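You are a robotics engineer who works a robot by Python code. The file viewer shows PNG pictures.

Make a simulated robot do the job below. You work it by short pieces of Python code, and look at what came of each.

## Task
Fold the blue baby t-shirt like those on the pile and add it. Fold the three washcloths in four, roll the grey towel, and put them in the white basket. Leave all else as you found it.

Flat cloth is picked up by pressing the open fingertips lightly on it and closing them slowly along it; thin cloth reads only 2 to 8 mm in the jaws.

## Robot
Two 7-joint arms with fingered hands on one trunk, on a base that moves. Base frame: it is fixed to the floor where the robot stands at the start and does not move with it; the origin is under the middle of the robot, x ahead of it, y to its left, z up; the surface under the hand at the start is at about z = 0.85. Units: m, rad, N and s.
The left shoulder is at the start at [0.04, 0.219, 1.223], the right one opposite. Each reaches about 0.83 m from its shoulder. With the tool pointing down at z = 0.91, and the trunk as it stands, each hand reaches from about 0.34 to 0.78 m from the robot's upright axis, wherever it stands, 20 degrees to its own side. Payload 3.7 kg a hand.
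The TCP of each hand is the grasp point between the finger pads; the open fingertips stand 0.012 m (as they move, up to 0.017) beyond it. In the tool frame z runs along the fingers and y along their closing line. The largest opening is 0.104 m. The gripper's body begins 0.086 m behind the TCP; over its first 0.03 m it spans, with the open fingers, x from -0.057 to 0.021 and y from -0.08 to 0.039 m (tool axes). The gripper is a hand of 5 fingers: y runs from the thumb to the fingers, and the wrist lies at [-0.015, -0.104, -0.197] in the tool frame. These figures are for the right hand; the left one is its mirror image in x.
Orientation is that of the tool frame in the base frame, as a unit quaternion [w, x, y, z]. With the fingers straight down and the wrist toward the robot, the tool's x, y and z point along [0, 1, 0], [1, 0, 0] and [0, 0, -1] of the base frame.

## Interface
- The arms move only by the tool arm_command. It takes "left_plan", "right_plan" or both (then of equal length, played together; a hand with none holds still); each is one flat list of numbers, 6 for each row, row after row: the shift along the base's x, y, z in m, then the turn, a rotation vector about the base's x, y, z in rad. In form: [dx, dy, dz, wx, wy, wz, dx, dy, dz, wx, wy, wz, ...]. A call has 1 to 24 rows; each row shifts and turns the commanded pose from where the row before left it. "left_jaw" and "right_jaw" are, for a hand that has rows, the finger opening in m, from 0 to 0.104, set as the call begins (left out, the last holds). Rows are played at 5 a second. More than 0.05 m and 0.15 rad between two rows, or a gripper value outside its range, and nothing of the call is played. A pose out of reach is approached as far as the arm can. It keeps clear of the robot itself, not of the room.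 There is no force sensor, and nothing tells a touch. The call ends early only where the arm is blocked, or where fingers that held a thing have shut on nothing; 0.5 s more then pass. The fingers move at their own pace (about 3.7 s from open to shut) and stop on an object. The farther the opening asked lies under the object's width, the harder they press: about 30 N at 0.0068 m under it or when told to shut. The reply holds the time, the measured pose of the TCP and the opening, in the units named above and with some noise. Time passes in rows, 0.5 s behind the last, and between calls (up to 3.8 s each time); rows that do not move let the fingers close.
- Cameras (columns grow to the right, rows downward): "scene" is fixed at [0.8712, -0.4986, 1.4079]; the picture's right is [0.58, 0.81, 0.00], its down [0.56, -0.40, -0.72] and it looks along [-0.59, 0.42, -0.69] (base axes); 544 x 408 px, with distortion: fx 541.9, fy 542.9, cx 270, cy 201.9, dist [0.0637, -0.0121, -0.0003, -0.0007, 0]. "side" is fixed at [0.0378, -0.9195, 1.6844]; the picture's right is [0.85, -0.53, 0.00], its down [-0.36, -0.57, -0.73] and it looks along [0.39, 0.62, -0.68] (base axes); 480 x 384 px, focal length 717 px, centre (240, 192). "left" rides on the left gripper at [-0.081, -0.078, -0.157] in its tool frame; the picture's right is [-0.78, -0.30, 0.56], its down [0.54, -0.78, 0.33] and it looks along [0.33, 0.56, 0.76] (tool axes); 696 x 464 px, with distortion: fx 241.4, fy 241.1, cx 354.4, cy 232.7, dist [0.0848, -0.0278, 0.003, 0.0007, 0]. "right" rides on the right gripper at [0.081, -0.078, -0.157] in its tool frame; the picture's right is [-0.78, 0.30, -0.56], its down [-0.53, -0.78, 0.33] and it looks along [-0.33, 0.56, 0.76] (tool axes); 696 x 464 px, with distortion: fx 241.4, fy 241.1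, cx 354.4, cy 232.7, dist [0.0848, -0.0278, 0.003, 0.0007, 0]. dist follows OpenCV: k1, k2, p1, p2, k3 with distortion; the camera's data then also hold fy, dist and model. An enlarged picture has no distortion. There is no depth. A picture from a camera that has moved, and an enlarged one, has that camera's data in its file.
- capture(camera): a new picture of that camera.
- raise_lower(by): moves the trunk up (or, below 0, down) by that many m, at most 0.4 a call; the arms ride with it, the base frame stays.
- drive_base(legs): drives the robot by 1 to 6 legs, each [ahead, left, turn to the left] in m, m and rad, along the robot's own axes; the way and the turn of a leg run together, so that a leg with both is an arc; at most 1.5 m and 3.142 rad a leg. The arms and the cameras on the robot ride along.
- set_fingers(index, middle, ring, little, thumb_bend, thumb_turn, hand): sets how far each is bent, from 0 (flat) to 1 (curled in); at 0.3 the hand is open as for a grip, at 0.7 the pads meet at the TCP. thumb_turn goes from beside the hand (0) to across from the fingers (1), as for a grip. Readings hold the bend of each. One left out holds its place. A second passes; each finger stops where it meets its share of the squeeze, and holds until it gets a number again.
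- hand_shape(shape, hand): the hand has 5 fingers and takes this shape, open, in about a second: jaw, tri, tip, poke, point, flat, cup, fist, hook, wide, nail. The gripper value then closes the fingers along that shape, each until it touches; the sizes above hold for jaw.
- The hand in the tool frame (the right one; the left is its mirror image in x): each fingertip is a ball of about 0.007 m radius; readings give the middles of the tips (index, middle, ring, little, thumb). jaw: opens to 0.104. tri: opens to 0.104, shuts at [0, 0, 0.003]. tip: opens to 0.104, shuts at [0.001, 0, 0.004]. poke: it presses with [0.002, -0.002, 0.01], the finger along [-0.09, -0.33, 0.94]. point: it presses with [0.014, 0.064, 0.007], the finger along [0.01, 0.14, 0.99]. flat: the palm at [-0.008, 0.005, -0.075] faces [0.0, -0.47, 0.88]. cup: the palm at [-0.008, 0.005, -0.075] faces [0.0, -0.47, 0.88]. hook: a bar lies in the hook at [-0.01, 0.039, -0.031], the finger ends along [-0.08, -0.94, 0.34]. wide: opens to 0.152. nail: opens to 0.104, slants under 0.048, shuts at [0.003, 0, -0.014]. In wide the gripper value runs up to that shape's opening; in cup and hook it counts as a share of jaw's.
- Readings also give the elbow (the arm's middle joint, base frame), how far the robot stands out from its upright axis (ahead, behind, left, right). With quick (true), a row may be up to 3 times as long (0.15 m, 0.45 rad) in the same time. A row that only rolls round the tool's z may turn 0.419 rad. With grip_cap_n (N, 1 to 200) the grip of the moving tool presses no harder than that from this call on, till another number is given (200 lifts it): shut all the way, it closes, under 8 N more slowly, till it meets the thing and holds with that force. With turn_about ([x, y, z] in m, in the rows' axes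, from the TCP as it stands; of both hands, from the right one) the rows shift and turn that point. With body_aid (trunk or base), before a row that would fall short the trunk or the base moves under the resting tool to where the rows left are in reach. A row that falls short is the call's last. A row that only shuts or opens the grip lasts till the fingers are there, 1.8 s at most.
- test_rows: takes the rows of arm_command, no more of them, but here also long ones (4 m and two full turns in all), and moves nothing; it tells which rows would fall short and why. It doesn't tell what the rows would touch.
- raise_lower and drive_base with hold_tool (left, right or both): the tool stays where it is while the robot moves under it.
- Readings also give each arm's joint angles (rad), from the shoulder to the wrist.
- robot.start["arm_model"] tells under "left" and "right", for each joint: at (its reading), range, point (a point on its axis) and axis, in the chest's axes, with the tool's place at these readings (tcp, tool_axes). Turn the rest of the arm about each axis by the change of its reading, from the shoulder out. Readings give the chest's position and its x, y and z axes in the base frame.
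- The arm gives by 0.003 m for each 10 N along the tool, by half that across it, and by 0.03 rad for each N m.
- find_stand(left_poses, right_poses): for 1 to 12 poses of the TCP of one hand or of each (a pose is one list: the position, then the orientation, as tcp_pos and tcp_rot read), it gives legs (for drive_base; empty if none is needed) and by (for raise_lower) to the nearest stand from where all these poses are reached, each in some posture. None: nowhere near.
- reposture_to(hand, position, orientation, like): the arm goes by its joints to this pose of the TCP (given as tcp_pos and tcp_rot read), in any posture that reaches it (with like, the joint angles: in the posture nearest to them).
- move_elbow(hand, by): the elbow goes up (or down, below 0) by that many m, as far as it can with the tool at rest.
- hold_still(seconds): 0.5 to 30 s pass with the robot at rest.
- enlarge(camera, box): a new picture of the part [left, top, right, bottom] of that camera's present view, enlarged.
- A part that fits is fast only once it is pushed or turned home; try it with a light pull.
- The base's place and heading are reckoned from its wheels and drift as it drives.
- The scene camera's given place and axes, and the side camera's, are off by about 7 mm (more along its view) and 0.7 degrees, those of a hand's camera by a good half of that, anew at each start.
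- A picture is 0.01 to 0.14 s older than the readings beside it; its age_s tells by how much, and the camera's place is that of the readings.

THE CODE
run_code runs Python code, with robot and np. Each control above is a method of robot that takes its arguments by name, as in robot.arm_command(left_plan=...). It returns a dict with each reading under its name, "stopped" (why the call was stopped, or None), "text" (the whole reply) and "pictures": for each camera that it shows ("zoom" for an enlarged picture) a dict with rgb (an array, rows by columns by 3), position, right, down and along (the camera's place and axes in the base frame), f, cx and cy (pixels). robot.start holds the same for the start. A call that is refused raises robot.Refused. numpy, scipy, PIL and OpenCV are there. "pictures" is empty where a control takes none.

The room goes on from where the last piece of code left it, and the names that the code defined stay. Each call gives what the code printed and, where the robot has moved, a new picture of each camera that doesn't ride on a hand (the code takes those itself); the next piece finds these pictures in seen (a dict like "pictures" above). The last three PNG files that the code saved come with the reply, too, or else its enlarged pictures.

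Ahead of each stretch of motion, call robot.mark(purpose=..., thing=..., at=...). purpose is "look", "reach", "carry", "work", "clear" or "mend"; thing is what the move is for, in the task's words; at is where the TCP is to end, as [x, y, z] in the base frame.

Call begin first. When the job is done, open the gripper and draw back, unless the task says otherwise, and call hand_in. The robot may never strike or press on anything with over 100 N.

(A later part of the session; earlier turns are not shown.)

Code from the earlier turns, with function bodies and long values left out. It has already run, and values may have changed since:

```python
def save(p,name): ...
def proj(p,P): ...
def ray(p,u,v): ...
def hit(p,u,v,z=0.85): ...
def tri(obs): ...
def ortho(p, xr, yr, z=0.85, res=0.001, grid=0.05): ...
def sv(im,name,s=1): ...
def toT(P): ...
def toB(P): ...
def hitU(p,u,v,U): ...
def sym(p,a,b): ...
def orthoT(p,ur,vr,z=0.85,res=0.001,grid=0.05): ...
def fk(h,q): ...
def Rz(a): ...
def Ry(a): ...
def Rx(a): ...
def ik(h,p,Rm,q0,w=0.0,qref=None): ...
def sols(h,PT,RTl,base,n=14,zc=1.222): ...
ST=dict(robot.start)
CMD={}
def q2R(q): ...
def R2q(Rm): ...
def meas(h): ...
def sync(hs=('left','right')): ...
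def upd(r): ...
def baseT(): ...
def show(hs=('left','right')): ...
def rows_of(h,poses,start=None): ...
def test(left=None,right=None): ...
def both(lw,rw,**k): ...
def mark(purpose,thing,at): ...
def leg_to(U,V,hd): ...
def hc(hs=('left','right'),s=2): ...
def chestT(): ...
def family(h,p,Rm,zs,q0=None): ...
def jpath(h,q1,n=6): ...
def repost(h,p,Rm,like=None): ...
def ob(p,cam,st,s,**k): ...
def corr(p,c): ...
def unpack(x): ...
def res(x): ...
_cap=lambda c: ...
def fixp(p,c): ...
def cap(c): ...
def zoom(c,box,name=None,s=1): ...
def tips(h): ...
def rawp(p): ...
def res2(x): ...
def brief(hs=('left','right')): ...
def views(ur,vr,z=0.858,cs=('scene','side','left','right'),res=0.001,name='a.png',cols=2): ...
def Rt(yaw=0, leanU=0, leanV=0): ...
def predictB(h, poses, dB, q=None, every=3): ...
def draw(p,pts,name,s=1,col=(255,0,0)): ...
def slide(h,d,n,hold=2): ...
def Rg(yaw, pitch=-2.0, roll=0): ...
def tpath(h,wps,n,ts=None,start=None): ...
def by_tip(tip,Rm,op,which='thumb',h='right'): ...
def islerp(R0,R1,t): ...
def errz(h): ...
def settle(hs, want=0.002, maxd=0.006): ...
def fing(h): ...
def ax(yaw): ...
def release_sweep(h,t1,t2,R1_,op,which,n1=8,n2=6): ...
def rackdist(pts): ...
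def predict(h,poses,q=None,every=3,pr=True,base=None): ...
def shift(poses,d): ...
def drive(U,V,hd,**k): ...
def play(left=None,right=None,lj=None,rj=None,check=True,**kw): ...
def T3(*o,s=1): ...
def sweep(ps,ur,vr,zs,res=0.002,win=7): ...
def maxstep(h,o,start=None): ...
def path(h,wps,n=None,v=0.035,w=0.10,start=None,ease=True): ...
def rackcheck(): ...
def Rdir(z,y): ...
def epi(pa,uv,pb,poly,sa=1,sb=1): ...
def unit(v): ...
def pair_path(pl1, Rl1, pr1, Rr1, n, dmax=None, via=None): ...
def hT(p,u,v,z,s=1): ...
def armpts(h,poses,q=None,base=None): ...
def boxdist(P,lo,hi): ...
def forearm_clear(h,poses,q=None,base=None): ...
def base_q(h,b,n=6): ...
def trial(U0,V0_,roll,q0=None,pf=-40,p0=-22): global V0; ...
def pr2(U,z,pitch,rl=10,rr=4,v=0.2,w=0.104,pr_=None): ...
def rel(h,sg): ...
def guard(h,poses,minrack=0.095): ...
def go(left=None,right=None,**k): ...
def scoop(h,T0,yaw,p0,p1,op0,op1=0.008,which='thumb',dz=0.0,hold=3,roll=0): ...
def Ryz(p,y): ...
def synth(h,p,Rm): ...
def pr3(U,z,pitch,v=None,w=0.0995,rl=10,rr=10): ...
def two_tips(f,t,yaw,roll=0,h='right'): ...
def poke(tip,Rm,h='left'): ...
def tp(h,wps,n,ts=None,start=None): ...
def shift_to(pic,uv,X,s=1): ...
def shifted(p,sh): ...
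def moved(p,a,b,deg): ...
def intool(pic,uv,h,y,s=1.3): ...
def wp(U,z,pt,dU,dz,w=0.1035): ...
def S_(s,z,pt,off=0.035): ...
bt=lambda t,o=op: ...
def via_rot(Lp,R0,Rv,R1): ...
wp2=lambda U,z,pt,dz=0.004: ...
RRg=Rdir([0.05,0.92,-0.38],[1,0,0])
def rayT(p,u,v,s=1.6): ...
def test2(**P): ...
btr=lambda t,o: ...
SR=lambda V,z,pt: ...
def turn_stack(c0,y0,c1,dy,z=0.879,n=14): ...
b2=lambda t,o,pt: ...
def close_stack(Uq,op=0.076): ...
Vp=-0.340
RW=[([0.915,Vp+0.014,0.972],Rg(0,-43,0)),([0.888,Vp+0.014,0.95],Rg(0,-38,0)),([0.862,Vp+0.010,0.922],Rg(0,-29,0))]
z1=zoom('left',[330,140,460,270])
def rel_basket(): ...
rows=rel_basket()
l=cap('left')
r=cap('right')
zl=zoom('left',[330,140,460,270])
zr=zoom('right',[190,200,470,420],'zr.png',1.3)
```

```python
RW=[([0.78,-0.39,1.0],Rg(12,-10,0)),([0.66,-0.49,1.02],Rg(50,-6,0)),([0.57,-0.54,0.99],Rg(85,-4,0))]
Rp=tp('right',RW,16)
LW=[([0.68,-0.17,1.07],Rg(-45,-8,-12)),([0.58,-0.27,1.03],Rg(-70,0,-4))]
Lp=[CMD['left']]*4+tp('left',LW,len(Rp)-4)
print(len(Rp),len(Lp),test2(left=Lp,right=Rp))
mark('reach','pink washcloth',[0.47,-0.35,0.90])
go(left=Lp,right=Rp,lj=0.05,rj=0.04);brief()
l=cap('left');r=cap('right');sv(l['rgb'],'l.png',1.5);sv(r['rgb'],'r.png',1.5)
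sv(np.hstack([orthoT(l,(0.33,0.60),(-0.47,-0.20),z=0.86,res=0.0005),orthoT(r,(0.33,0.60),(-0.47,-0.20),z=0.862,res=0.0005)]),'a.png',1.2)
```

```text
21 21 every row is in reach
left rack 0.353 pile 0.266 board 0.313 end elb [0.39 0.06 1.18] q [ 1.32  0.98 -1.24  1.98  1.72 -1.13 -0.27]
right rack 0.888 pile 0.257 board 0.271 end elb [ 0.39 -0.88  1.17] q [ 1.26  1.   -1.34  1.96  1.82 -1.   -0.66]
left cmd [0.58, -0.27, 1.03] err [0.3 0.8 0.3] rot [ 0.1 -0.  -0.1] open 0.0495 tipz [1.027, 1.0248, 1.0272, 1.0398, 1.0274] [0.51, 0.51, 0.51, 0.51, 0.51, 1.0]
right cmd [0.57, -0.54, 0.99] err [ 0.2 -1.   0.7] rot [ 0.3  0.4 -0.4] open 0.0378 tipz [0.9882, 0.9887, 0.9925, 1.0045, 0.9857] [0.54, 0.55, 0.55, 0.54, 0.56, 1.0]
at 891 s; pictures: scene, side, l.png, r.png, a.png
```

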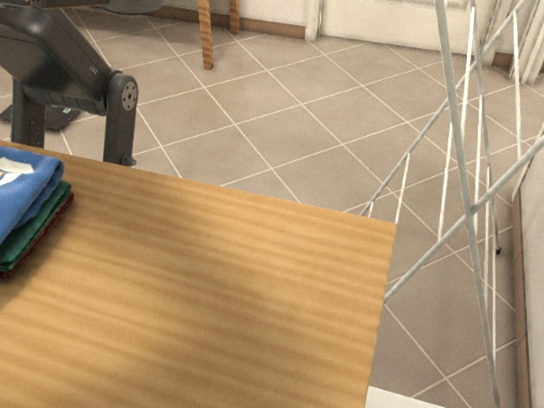

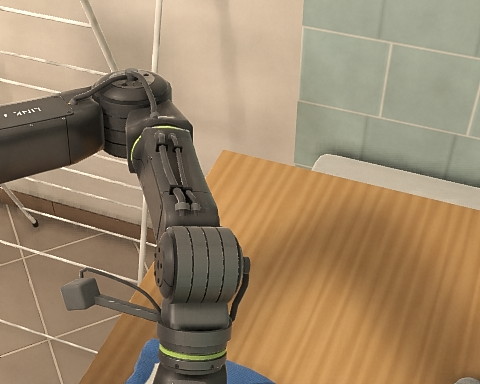

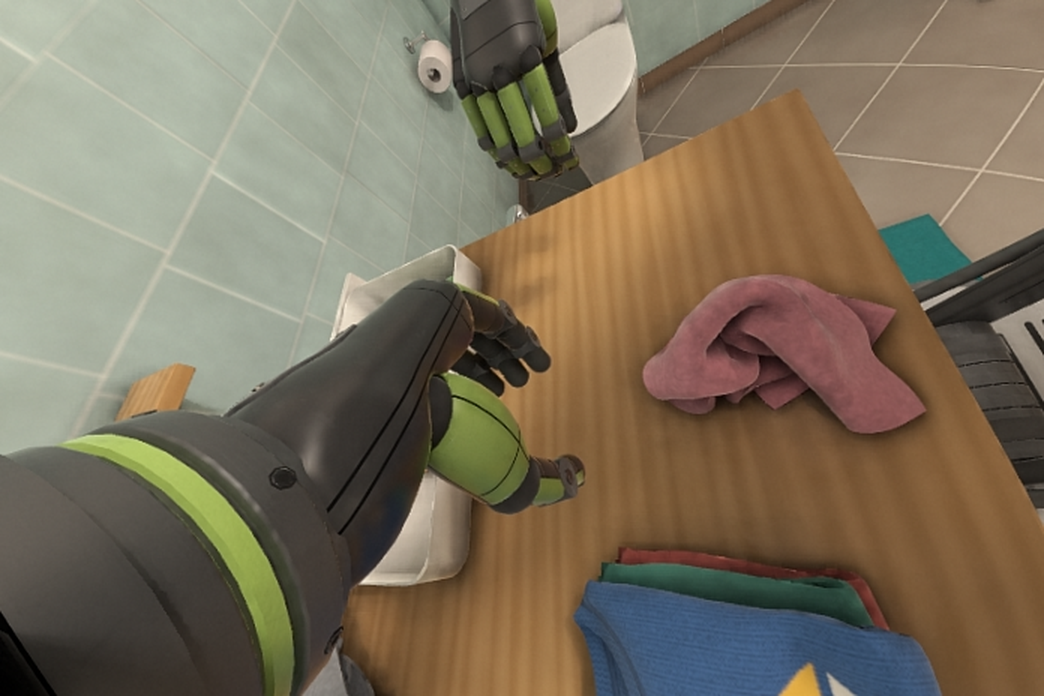

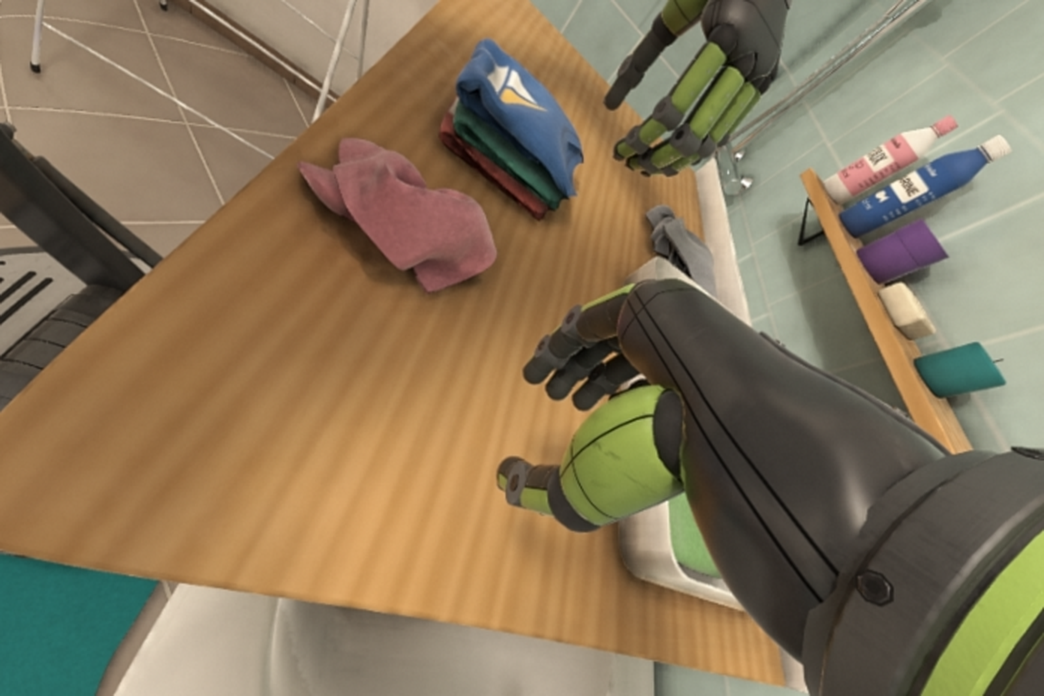

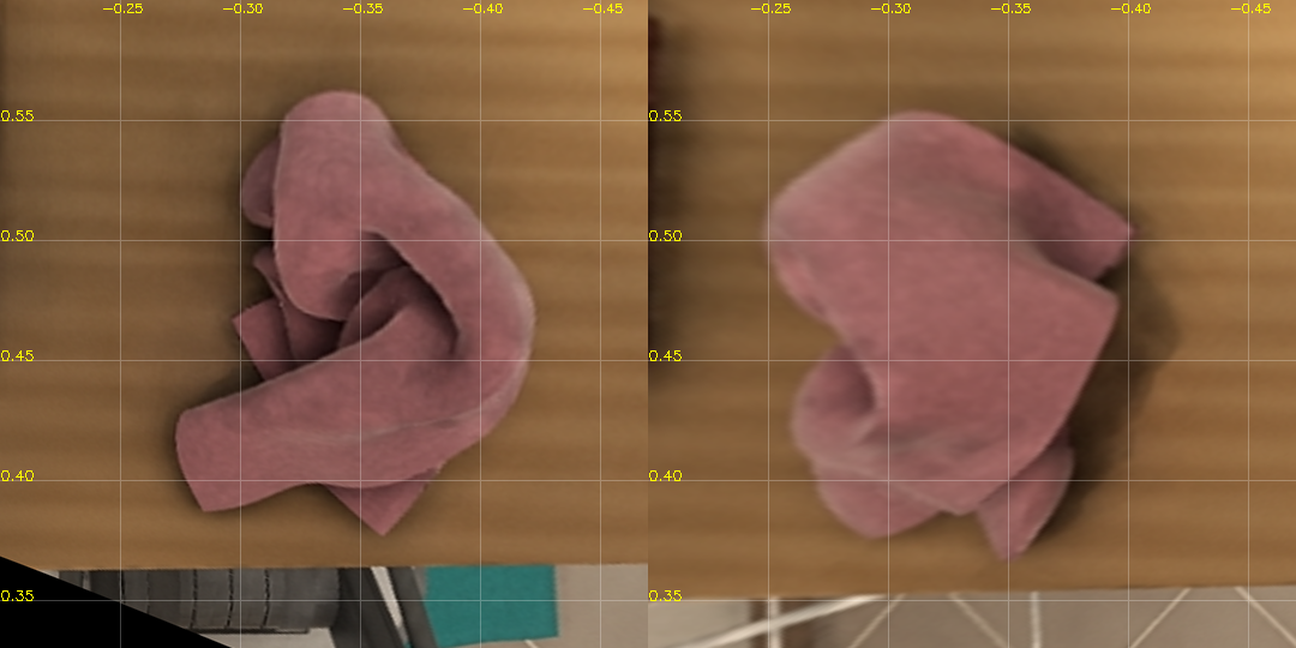

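```python
zl=zoom('left',[415,165,635,305],'zl.png',1.7);zr=zoom('right',[185,80,345,205],'zr.png',1.7)
```

```text
at 891 s; pictures: zl.png, zr.png
```

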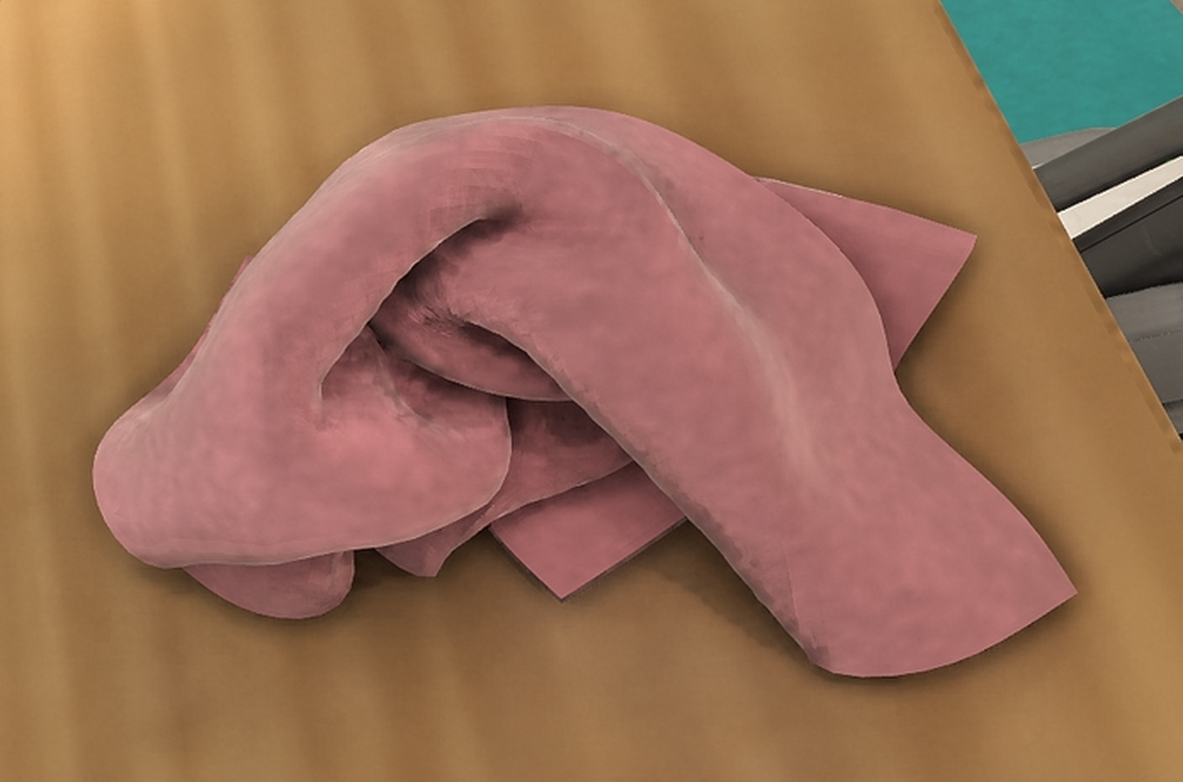

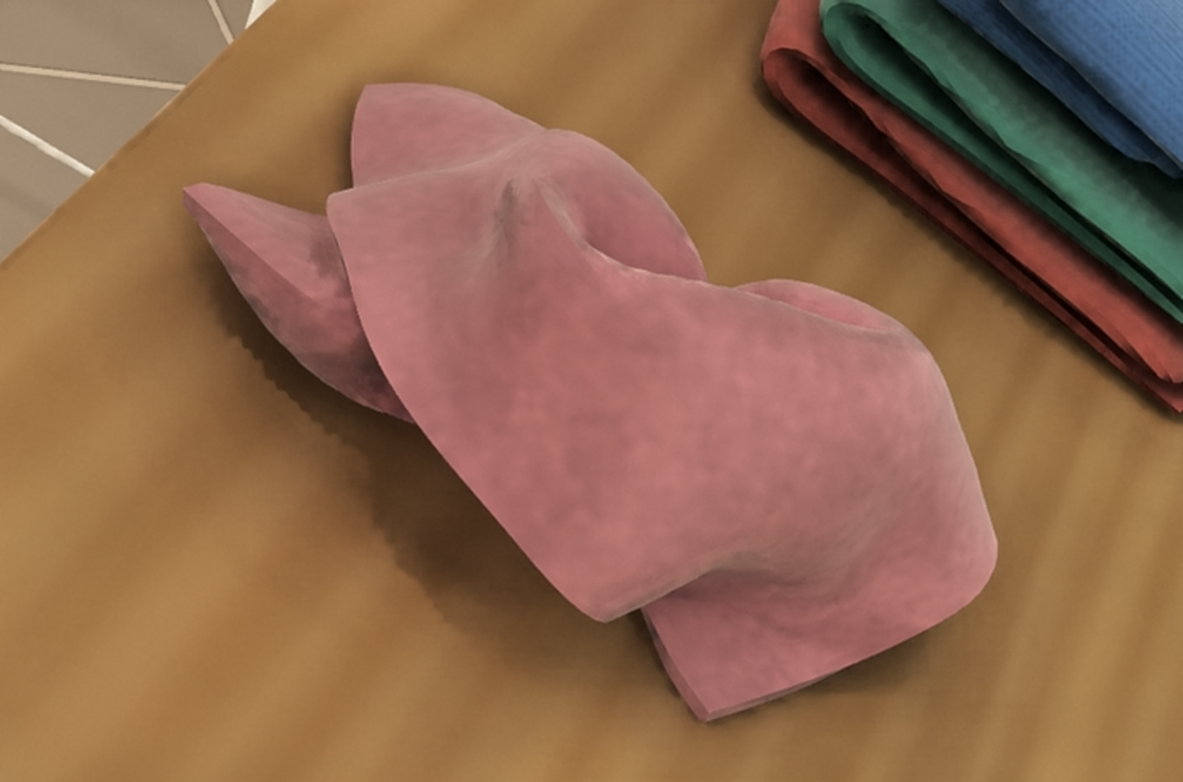

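```python
for nm,a,b in [('c2',(975,238),(187,190)),('c1',(1077,592),(365,87)),('c3',(247,258),(707,718)),('edge peak',(850,260),(330,200)),('edge fold',(345,163),(600,618)),('lobe',(110,440),(995,560))]:
    print(nm);T3((zl,*a),(zr,*b),s=1.7)
for uv in [(520,180),(620,275),(750,292),(900,335)]:
    epi(zr,uv,zl,[(820,480),(740,310),(650,185),(560,125),(470,130),(380,210),(300,330),(250,460),(230,520)],1.7,1.7)
print(hT(zr,707,718,0.861,1.7),hT(zr,645,610,0.861,1.7),hT(zr,860,660,0.861,1.7))
```

```text
c2
[ 0.374 -0.356  0.866] [0.0049, 0.0049]
c1
[ 0.38  -0.286  0.855] [0.0054, 0.0054]
c3
[ 0.51  -0.398  0.855] [0.0037, 0.0037]
edge peak
[ 0.398 -0.351  0.881] [0.0049, 0.0049]
edge fold
[ 0.481 -0.406  0.876] [0.0046, 0.0046]
lobe
[ 0.548 -0.34   0.89 ] [0.0015, 0.0015]
[ 0.418 -0.308  0.877] 0.0022
[ 0.45  -0.372  0.926] 0.0001
[ 0.471 -0.366  0.936] 0.0
[ 0.5   -0.342  0.929] 0.0001
[ 0.506 -0.403  0.861] [ 0.484 -0.385  0.861] [ 0.532 -0.364  0.861]
at 891 s; pictures: none, as the robot has not moved
```

```python
Pg=np.array([0.467,-0.366,0.896])
LW=[([0.50,-0.335,0.99],Rg(-82,0,-1)),([0.467,-0.366,0.95],Rg(-85,0,0)),(Pg,Rg(-85,0,0))]
Lp=tp('left',LW,11)
RW=[([0.56,-0.66,0.97],Rg(72,-16,0)),([0.545,-0.76,0.92],Rg(58,-28,0))]
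Rp=tp('right',RW,len(Lp));print(test2(left=Lp,right=Rp))
go(left=Lp,right=Rp,lj=0.062,rj=0.04);brief()
l=cap('left');r=cap('right');zl=zoom('left',[290,170,560,420],'zl.png',1.4);sv(r['rgb'],'r.png',1.5)
```

```text
every row is in reach
left rack 0.385 pile 0.168 board 0.240 end elb [0.4  0.02 1.11] q [ 1.04  0.81 -1.48  2.22  1.18 -0.91 -0.12]
right rack 0.927 pile 0.540 board 0.326 end elb [ 0.2  -0.95  1.19] q [-0.57  1.46  0.07  1.72  2.82 -0.76 -1.83]
left cmd [0.467, -0.366, 0.896] err [-0.3  0.2  0.6] rot [ 0.1 -0.2 -0. ] open 0.0606 tipz [0.8925, 0.8925, 0.896, 0.9086, 0.8938] [0.46, 0.46, 0.46, 0.46, 0.47, 1.0]
right cmd [0.545, -0.76, 0.92] err [ 0.2 -2.1  0.2] rot [ 0.2  0.1 -0. ] open 0.0378 tipz [0.9288, 0.9293, 0.9333, 0.9449, 0.9047] [0.54, 0.55, 0.55, 0.54, 0.56, 1.0]
at 895 s; pictures: scene, side, zl.png, r.png
```

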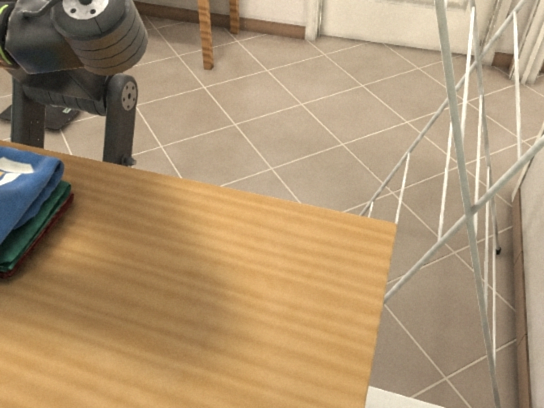

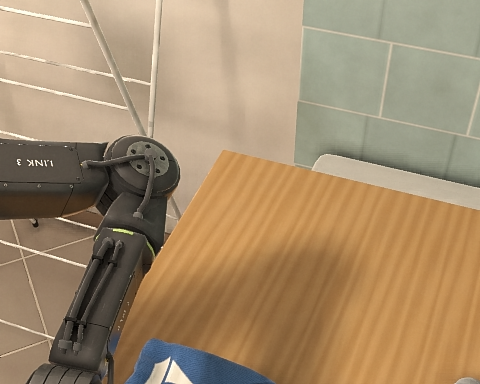

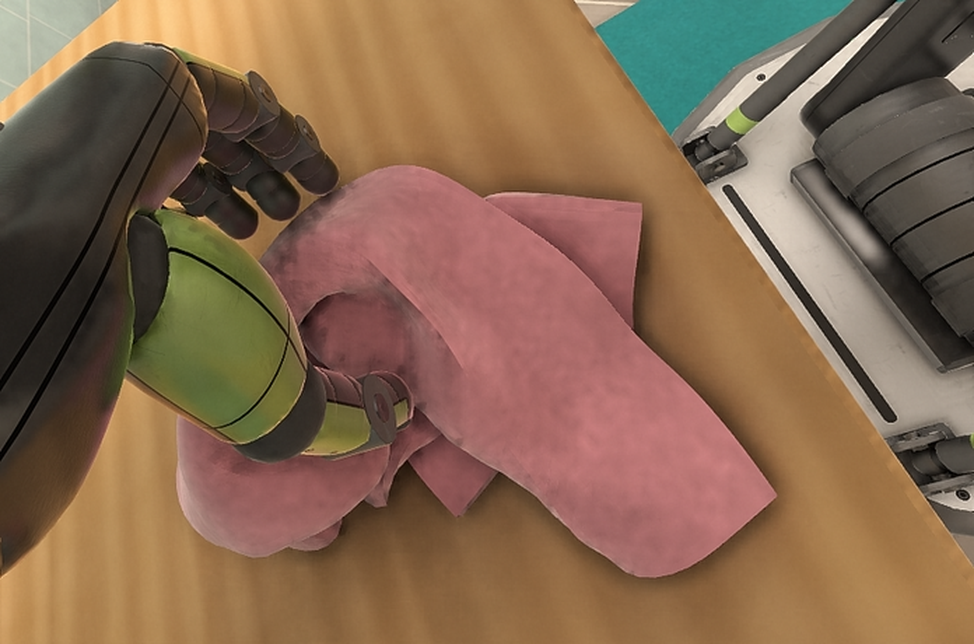

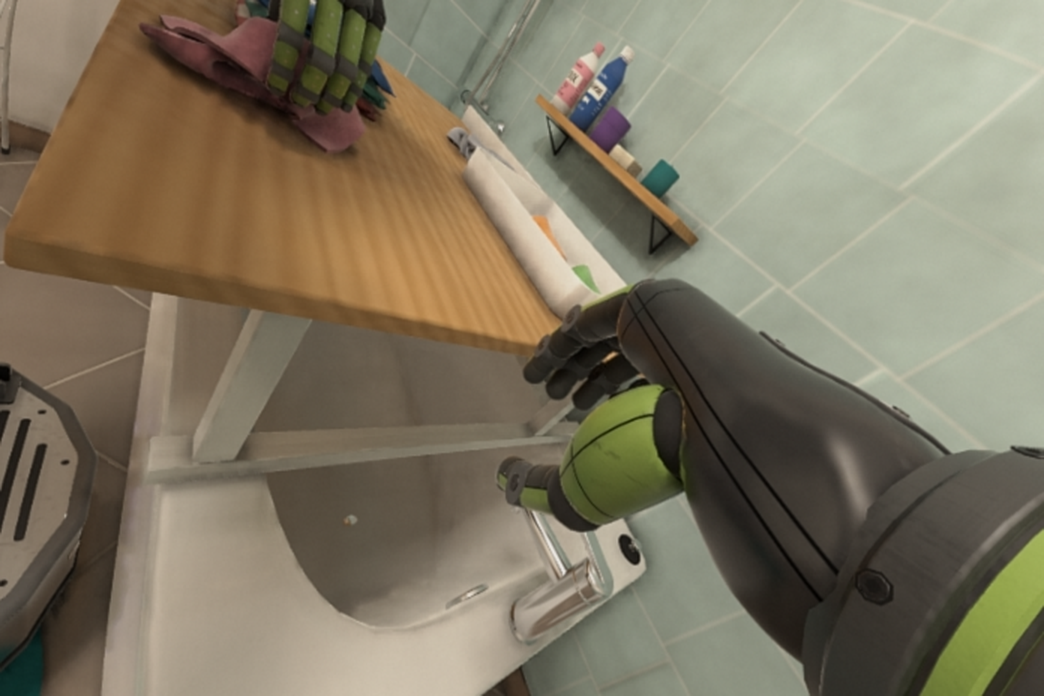

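```python
print(ST['right_joint angles'],toT(ST['right_elbow']))
p,Rm=CMD['left']
Lp=[(p,Rm)]*4+tp('left',[([0.53,-0.47,0.895],Rg(-90,0,0)),([0.595,-0.585,0.894],Rg(-95,0,0))],12)
mark('carry','pink washcloth',Lp[-1][0])
go(left=Lp,lj=0.03);brief(['left'])
l=cap('left');r=cap('right');zl=zoom('left',[290,170,560,420],'zl.png',1.4);zr=zoom('right',[170,90,420,300],'zr.png',1.5)
```

```text
[-0.307, 0.956, 0.302, 1.723, 2.056, -1.121, -1.307] [ 0.167 -0.897  1.05 ]
left rack 0.437 pile 0.167 board 0.238 end elb [ 0.49 -0.22  1.1 ] q [ 1.17 -0.01 -1.43  1.21  1.48 -0.99 -0.57]
left cmd [0.595, -0.585, 0.894] err [-0.1 -0.2 -0. ] rot [-0.   0.1  0.3] open 0.0177 tipz [0.8914, 0.8896, 0.894, 0.9055, 0.8908] [0.65, 0.64, 0.68, 0.68, 0.63, 1.0]
at 899 s; pictures: scene, side, zl.png, zr.png
```

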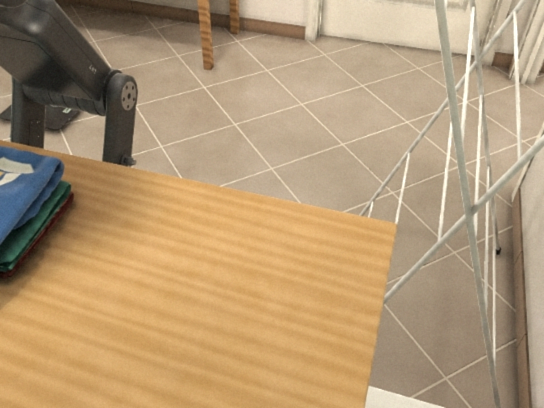

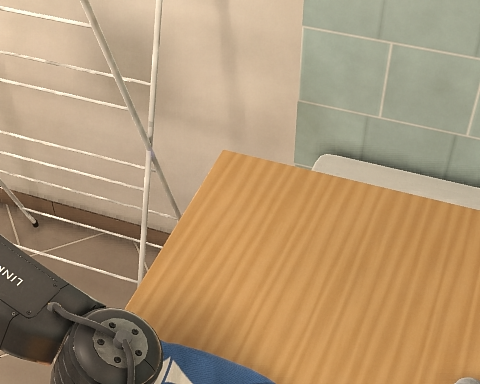

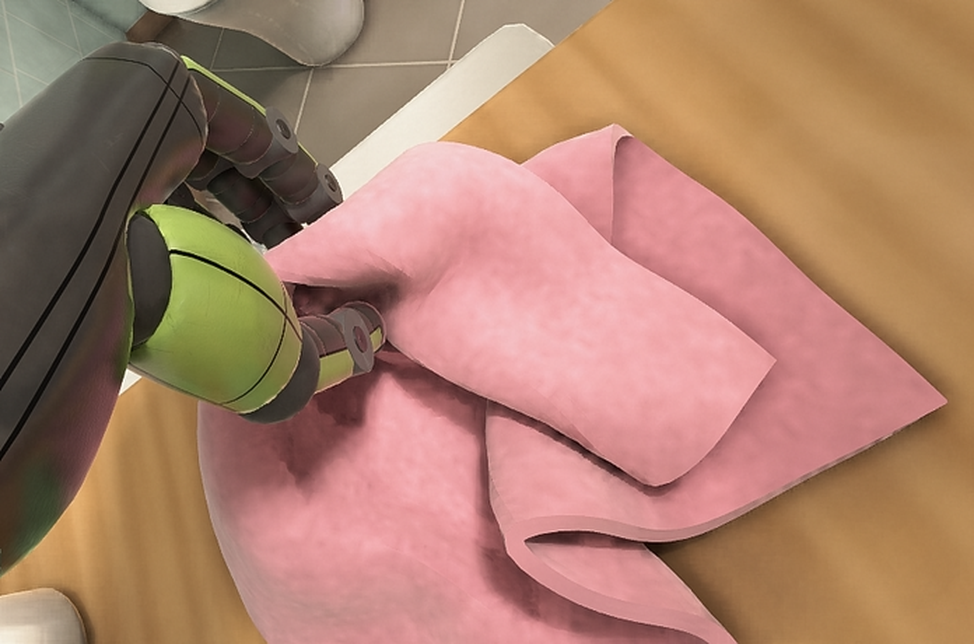

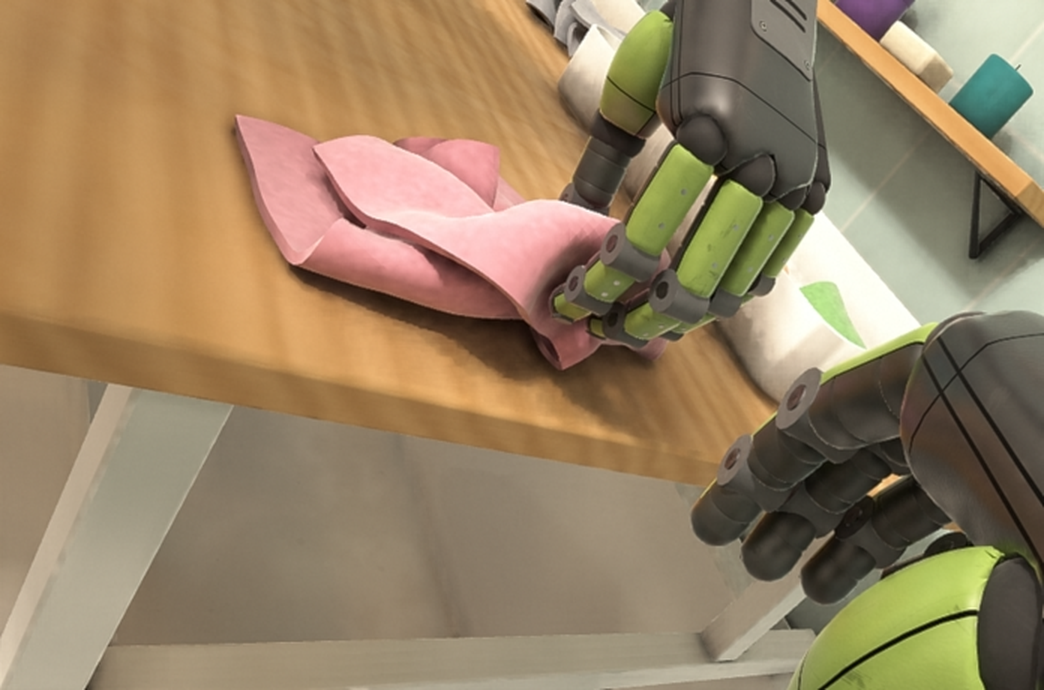

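```python
sv(l['rgb'],'l.png',1.6)
sv(orthoT(l,(0.40,0.72),(-0.68,-0.34),z=0.86,res=0.0005),'a.png',1.2)
zr2=zoom('right',[210,110,350,215],'zr2.png',1.6)
T3((zl,776,361),(zr,314,149),s=1.45)
print(hT(zl,947,401,0.858,1.4),hT(zl,615,125,0.865,1.4),hT(zl,690,540,0.86,1.4))
```

```text
[ 0.511 -0.512  0.876] [0.0044, 0.0044]
[ 0.49  -0.488  0.858] [ 0.502 -0.584  0.865] [ 0.554 -0.486  0.86 ]
at 899 s; pictures: l.png, a.png, zr2.png
```

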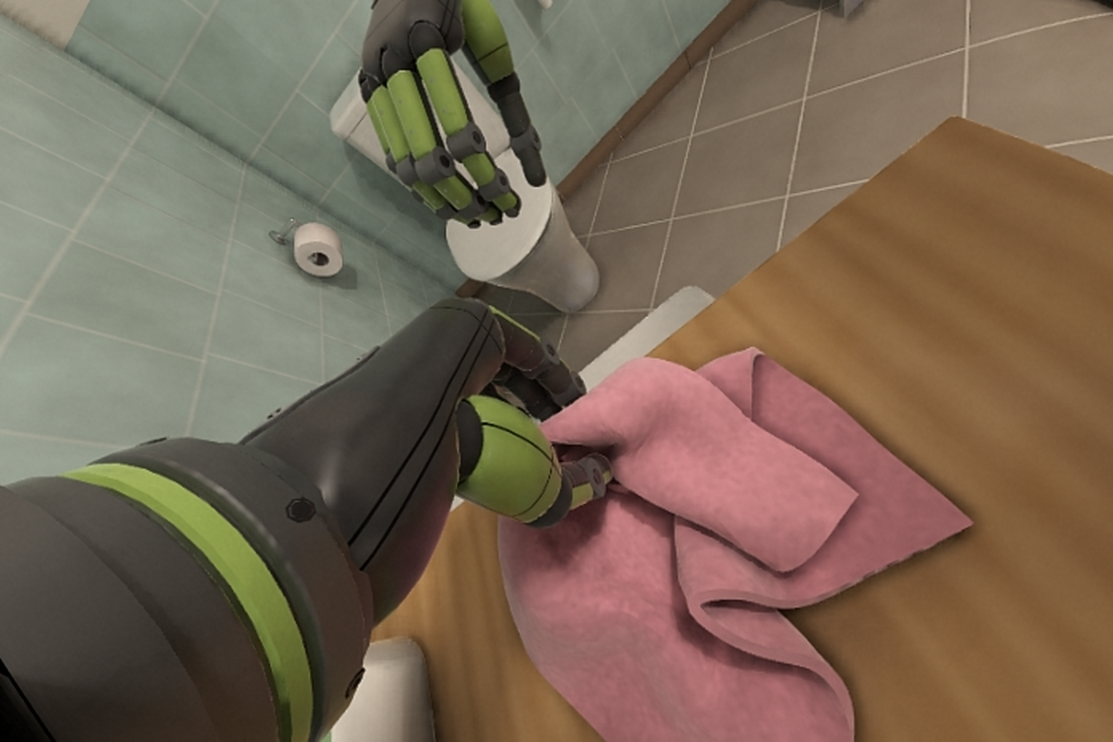

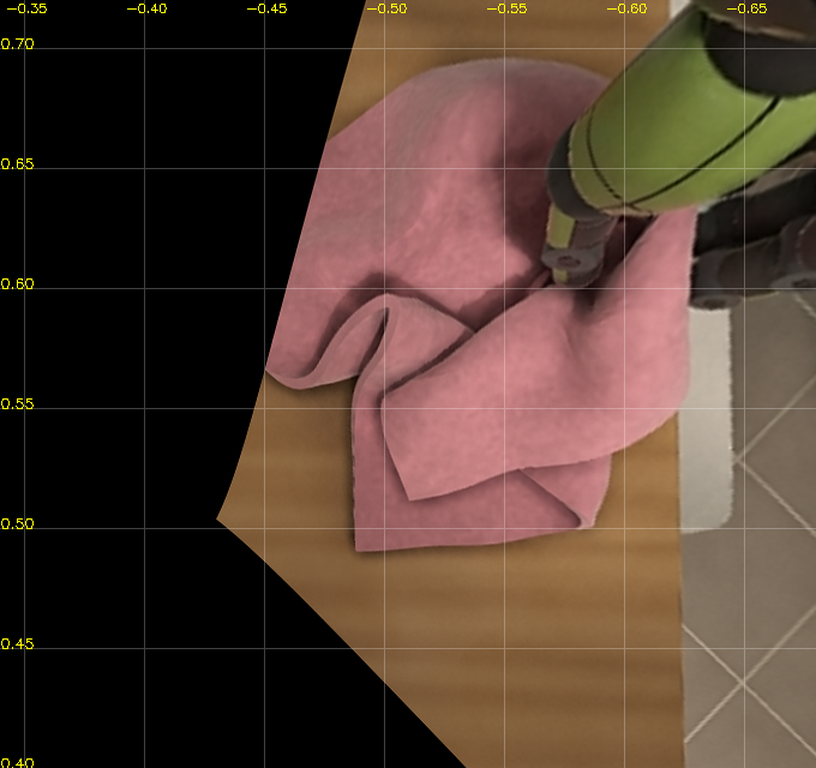

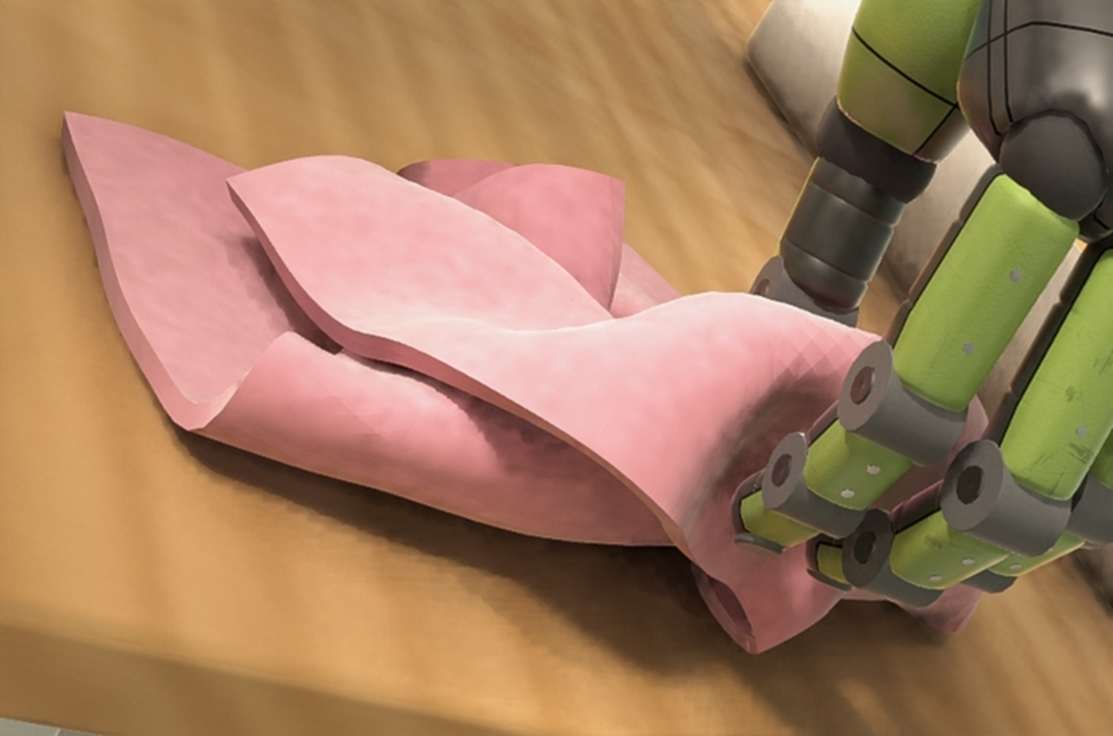

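```python
p,Rm=CMD['left']
Lp=[(p,Rm)]*2+tp('left',[([0.60,-0.555,0.97],Rg(-92,0,0)),([0.62,-0.49,1.07],Rg(-85,-3,0)),([0.63,-0.46,1.135],Rg(-80,-5,0))],13)
RW=[([0.58,-0.73,0.97],Rg(45,-22,20)),([0.60,-0.66,1.02],Rz(15)@RRg)]
Rp=[CMD['right']]*3+tp('right',RW,len(Lp)-3);Lp+=[Lp[-1]]*(len(Rp)-len(Lp));print(len(Lp),len(Rp),test2(left=Lp,right=Rp))
predict('right',Rp,every=3);predict('left',Lp,every=4)
```

```text
19 19 every row is in reach
0 [ 0.545 -0.76   0.92 ] elb [ 0.168 -0.897  1.048] q [-0.31  0.96  0.3   1.73  2.05 -1.12 -1.31] e 0.0000
3 [ 0.548 -0.759  0.924] elb [ 0.172 -0.899  1.051] q [-0.29  0.97  0.29  1.73  2.05 -1.11 -1.28] e 0.0000
6 [ 0.562 -0.752  0.941] elb [ 0.192 -0.908  1.063] q [-0.19  1.03  0.2   1.72  2.06 -1.11 -1.15] e 0.0000
9 [ 0.576 -0.736  0.962] elb [ 0.219 -0.916  1.077] q [-0.03  1.09  0.06  1.7   2.07 -1.11 -0.91] e 0.0000
12 [ 0.587 -0.714  0.985] elb [ 0.244 -0.915  1.081] q [ 0.14  1.09 -0.08  1.66  2.09 -1.13 -0.61] e 0.0000
15 [ 0.596 -0.685  1.005] elb [ 0.252 -0.911  1.076] q [ 0.19  1.07 -0.15  1.65  2.16 -1.07 -0.26] e 0.0000
18 [ 0.6  -0.66  1.02] elb [ 0.247 -0.91   1.073] q [ 0.15  1.07 -0.19  1.71  2.23 -0.94  0.04] e 0.0000
right rack 0.930 worst err 0.0000 lowest elbow over board 9.00 end elb [ 0.247 -0.91   1.073] q [ 0.15  1.07 -0.19  1.71  2.23 -0.94  0.04]
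0 [ 0.595 -0.585  0.894] elb [ 0.494 -0.217  1.103] q [ 1.17 -0.01 -1.43  1.21  1.47 -0.99 -0.57] e 0.0000
4 [ 0.597 -0.571  0.934] elb [ 0.501 -0.199  1.121] q [ 1.23  0.05 -1.4   1.32  1.48 -1.04 -0.48] e 0.0000
8 [ 0.613 -0.512  1.036] elb [ 0.508 -0.138  1.168] q [ 1.37  0.24 -1.28  1.52  1.56 -1.15 -0.32] e 0.0000
12 [ 0.628 -0.467  1.116] elb [ 0.503 -0.1    1.203] q [ 1.48  0.36 -1.17  1.58  1.65 -1.23 -0.24] e 0.0000
16 [ 0.63  -0.46   1.135] elb [ 0.502 -0.095  1.212] q [ 1.5   0.38 -1.15  1.59  1.66 -1.25 -0.21] e 0.0000
18 [ 0.63  -0.46   1.135] elb [ 0.502 -0.095  1.212] q [ 1.5   0.38 -1.15  1.59  1.66 -1.25 -0.21] e 0.0000
left rack 0.512 worst err 0.0000 lowest elbow over board 1.10 end elb [ 0.502 -0.095  1.212] q [ 1.5   0.38 -1.15  1.59  1.66 -1.25 -0.21]
at 899 s; pictures: scene, side
```

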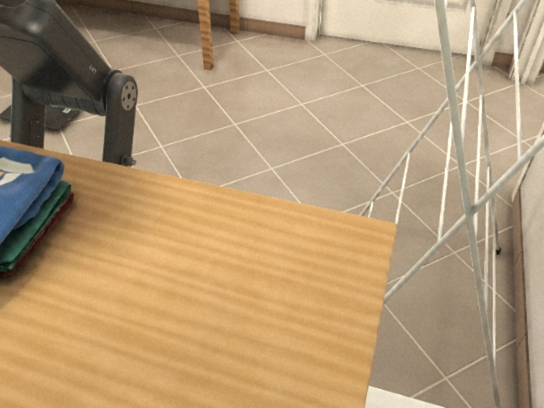

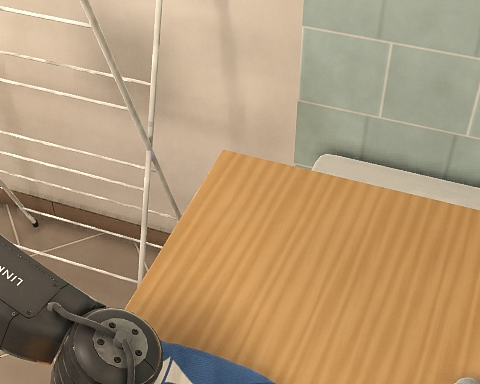

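```python
RW=[([0.575,-0.73,0.97],Rg(33,-18,28)),([0.595,-0.65,1.02],Rz(-5)@RRg)]
Rp=[CMD['right']]*2+tp('right',RW,len(Lp)-2);Lp+=[Lp[-1]]*(len(Rp)-len(Lp));print(len(Lp),len(Rp))
go(left=Lp,right=Rp,lj=0.0,rj=0.036);robot.hold_still(seconds=0.6);brief()
l=cap('left');r=cap('right');sv(l['rgb'],'l.png',1.5);sv(r['rgb'],'r.png',1.5)
```

```text
19 19
left rack 0.512 pile 0.175 board 0.238 end elb [ 0.5  -0.1   1.21] q [ 1.5   0.38 -1.15  1.59  1.66 -1.25 -0.21]
right rack 0.930 pile 0.640 board 0.300 end elb [ 0.2  -0.94  1.12] q [-0.25  1.25 -0.04  2.04  2.13 -0.33  0.28]
left cmd [0.63, -0.46, 1.135] err [-0.9  1.2 -0.3] rot [ 0.1  0.1 -0.1] open 0.0024 tipz [1.1307, 1.1316, 1.1337, 1.1472, 1.1319] [0.66, 0.68, 0.71, 0.71, 0.68, 1.0]
right cmd [0.595, -0.65, 1.02] err [ 0.1 -0.9  1.1] rot [ 0.4  0.1 -0.1] open 0.0351 tipz [1.0255, 1.0102, 0.9968, 0.9877, 1.0201] [0.56, 0.56, 0.56, 0.56, 0.57, 1.0]
at 906 s; pictures: scene, side, l.png, r.png
```

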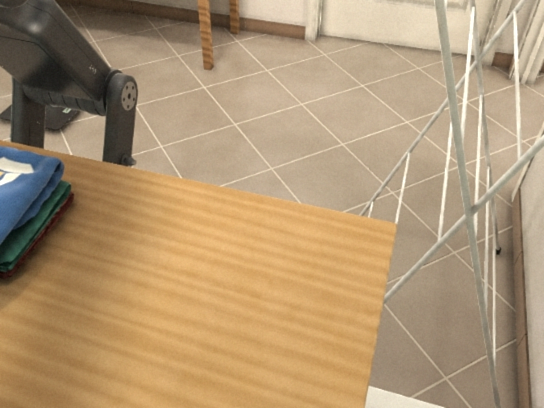

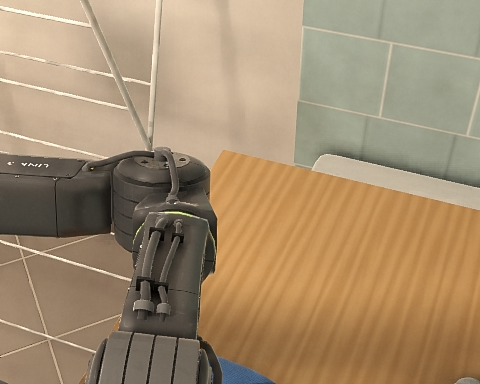

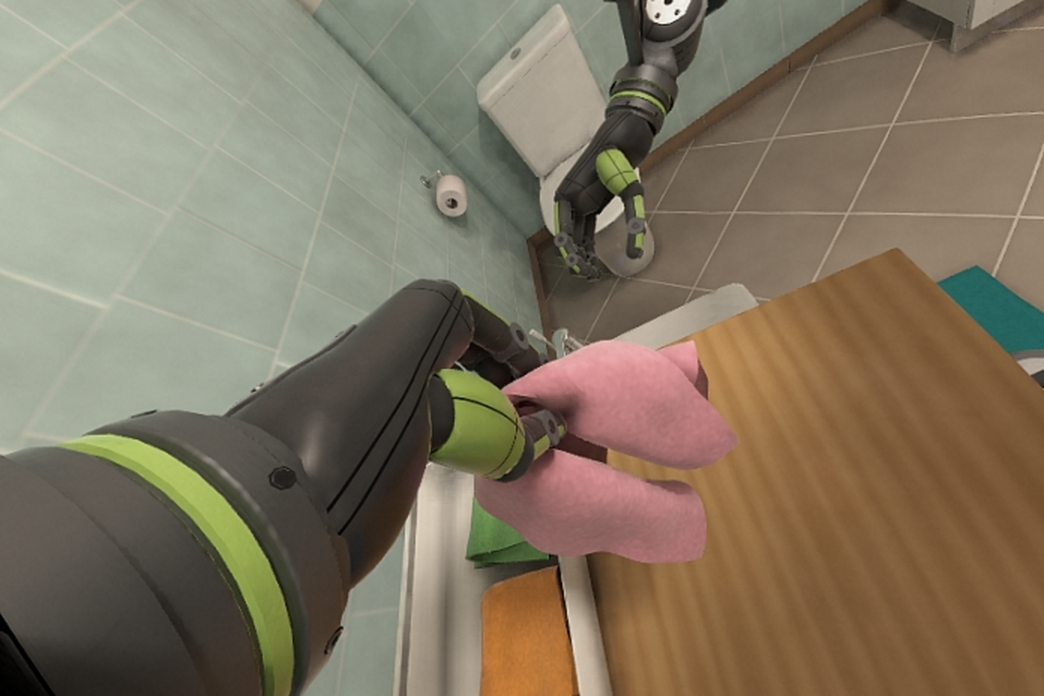

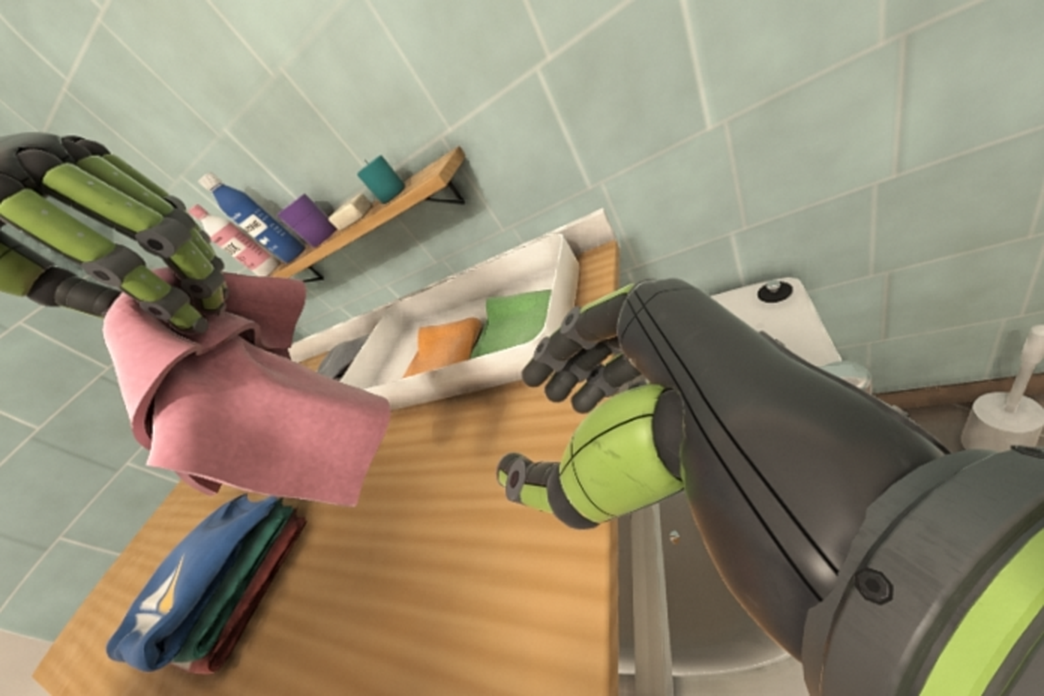

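```python
zl=zoom('left',[300,205,510,395],'zl.png',1.6);zr=zoom('right',[50,160,280,355],'zr.png',1.6)
print(toT(zl['position']),toT(zr['position']))
```

```text
[ 0.535 -0.375  1.295] [ 0.5   -0.756  1.159]
at 906 s; pictures: zl.png, zr.png
```

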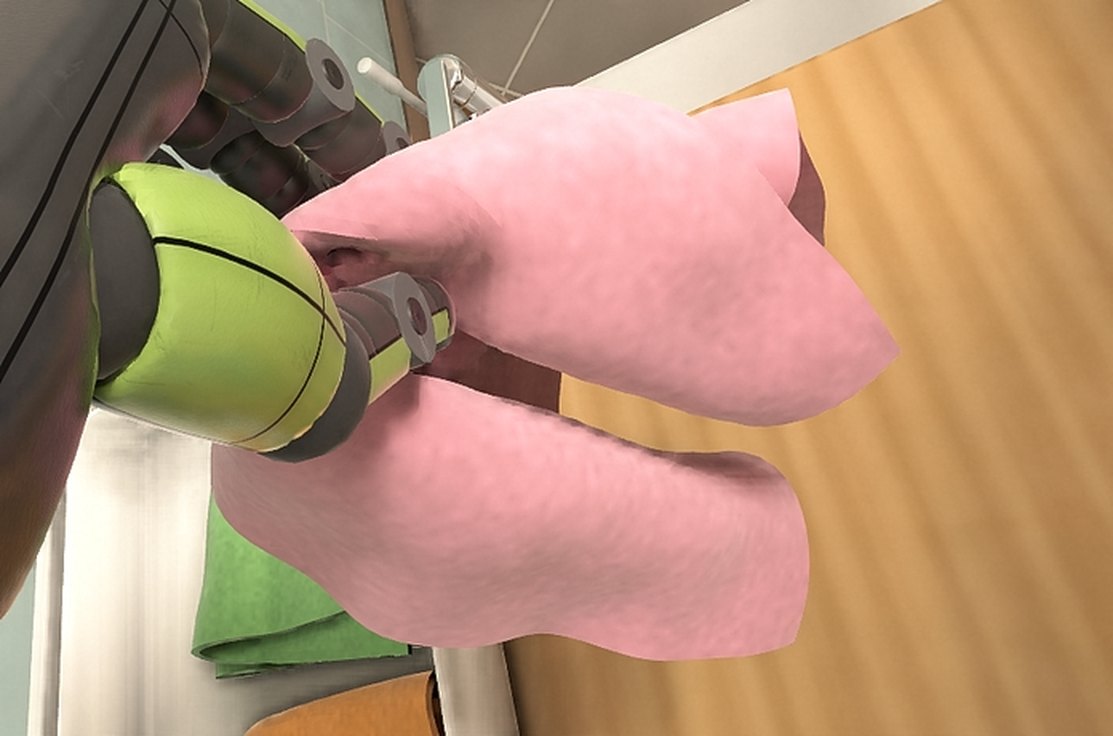

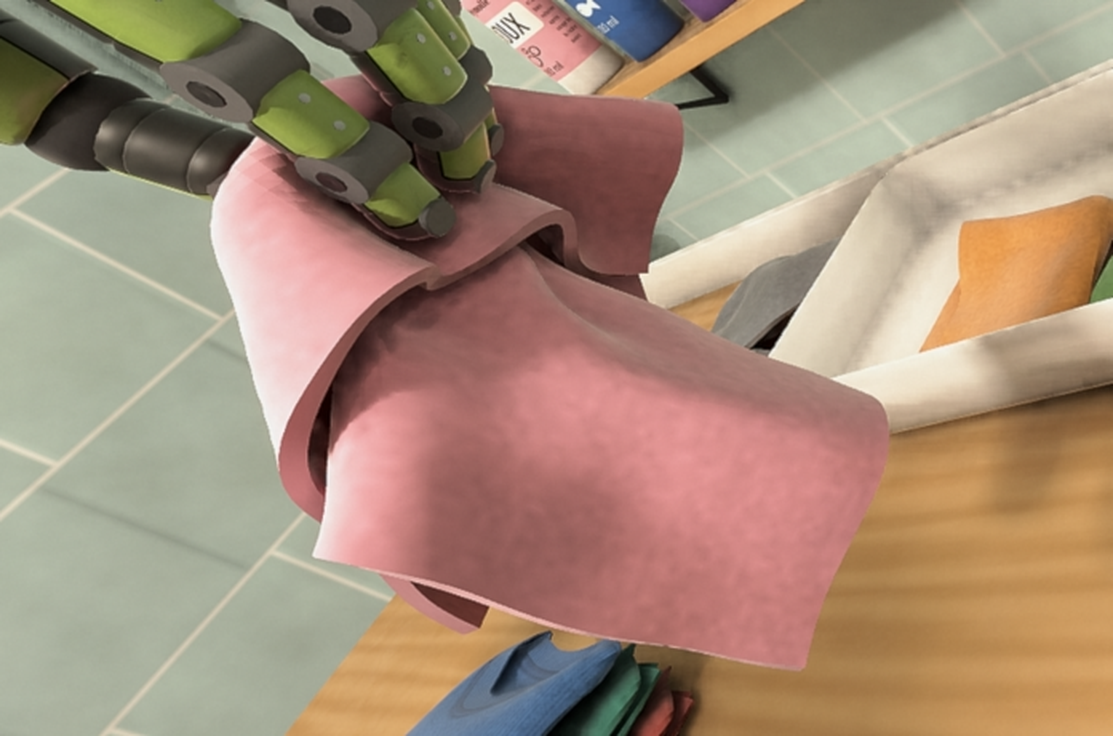

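```python
print('fold');T3((zl,790,90),(zr,315,555),s=1.6)
print('c1');T3((zl,898,350),(zr,470,630),s=1.6)
poly=[(795,110),(806,150),(822,180),(826,210),(824,245)]
for uv in [(400,580),(500,612),(600,640),(700,655),(803,668)]: epi(zr,uv,zl,poly,1.6,1.6)
for uv in [(803,668),(885,420),(647,272),(600,640)]:
    o,d=rayT(zr,*uv); 
    for V in (-0.50,-0.48,-0.46,-0.44):
        X=o+d*(V-o[1])/d[1]; print(uv,np.round(X,3),np.round(proj(zl,toB(X))*1.6))
```

```text
fold
[ 0.545 -0.476  1.108] [0.0025, 0.0025]
c1
[ 0.55  -0.434  1.061] [0.0028, 0.0028]
[ 0.548 -0.464  1.089] 0.002
[ 0.55  -0.473  1.069] 0.0024
[ 0.551 -0.482  1.049] 0.0025
[ 0.554 -0.491  1.028] 0.001
[ 0.56  -0.493  1.   ] 0.0
(803, 668) [ 0.559 -0.5    1.004] [818. 189.]
(803, 668) [ 0.563 -0.48   0.992] [839. 267.]
(803, 668) [ 0.568 -0.46   0.98 ] [859. 345.]
(803, 668) [ 0.573 -0.44   0.968] [880. 424.]
(885, 420) [ 0.631 -0.5    1.018] [579. 260.]
(885, 420) [ 0.642 -0.48   1.006] [580. 337.]
(885, 420) [ 0.652 -0.46   0.995] [581. 414.]
(885, 420) [ 0.662 -0.44   0.984] [582. 491.]
(647, 272) [ 0.625 -0.5    1.099] [466. 160.]
(647, 272) [ 0.635 -0.48   1.094] [457. 249.]
(647, 272) [ 0.645 -0.46   1.089] [448. 340.]
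(647, 272) [ 0.655 -0.44   1.084] [438. 434.]
(600, 640) [ 0.545 -0.5    1.056] [821.  98.]
(600, 640) [ 0.549 -0.48   1.048] [845. 183.]
(600, 640) [ 0.552 -0.46   1.04 ] [871. 270.]
(600, 640) [ 0.556 -0.44   1.032] [897. 361.]
at 906 s; pictures: none, as the robot has not moved
```

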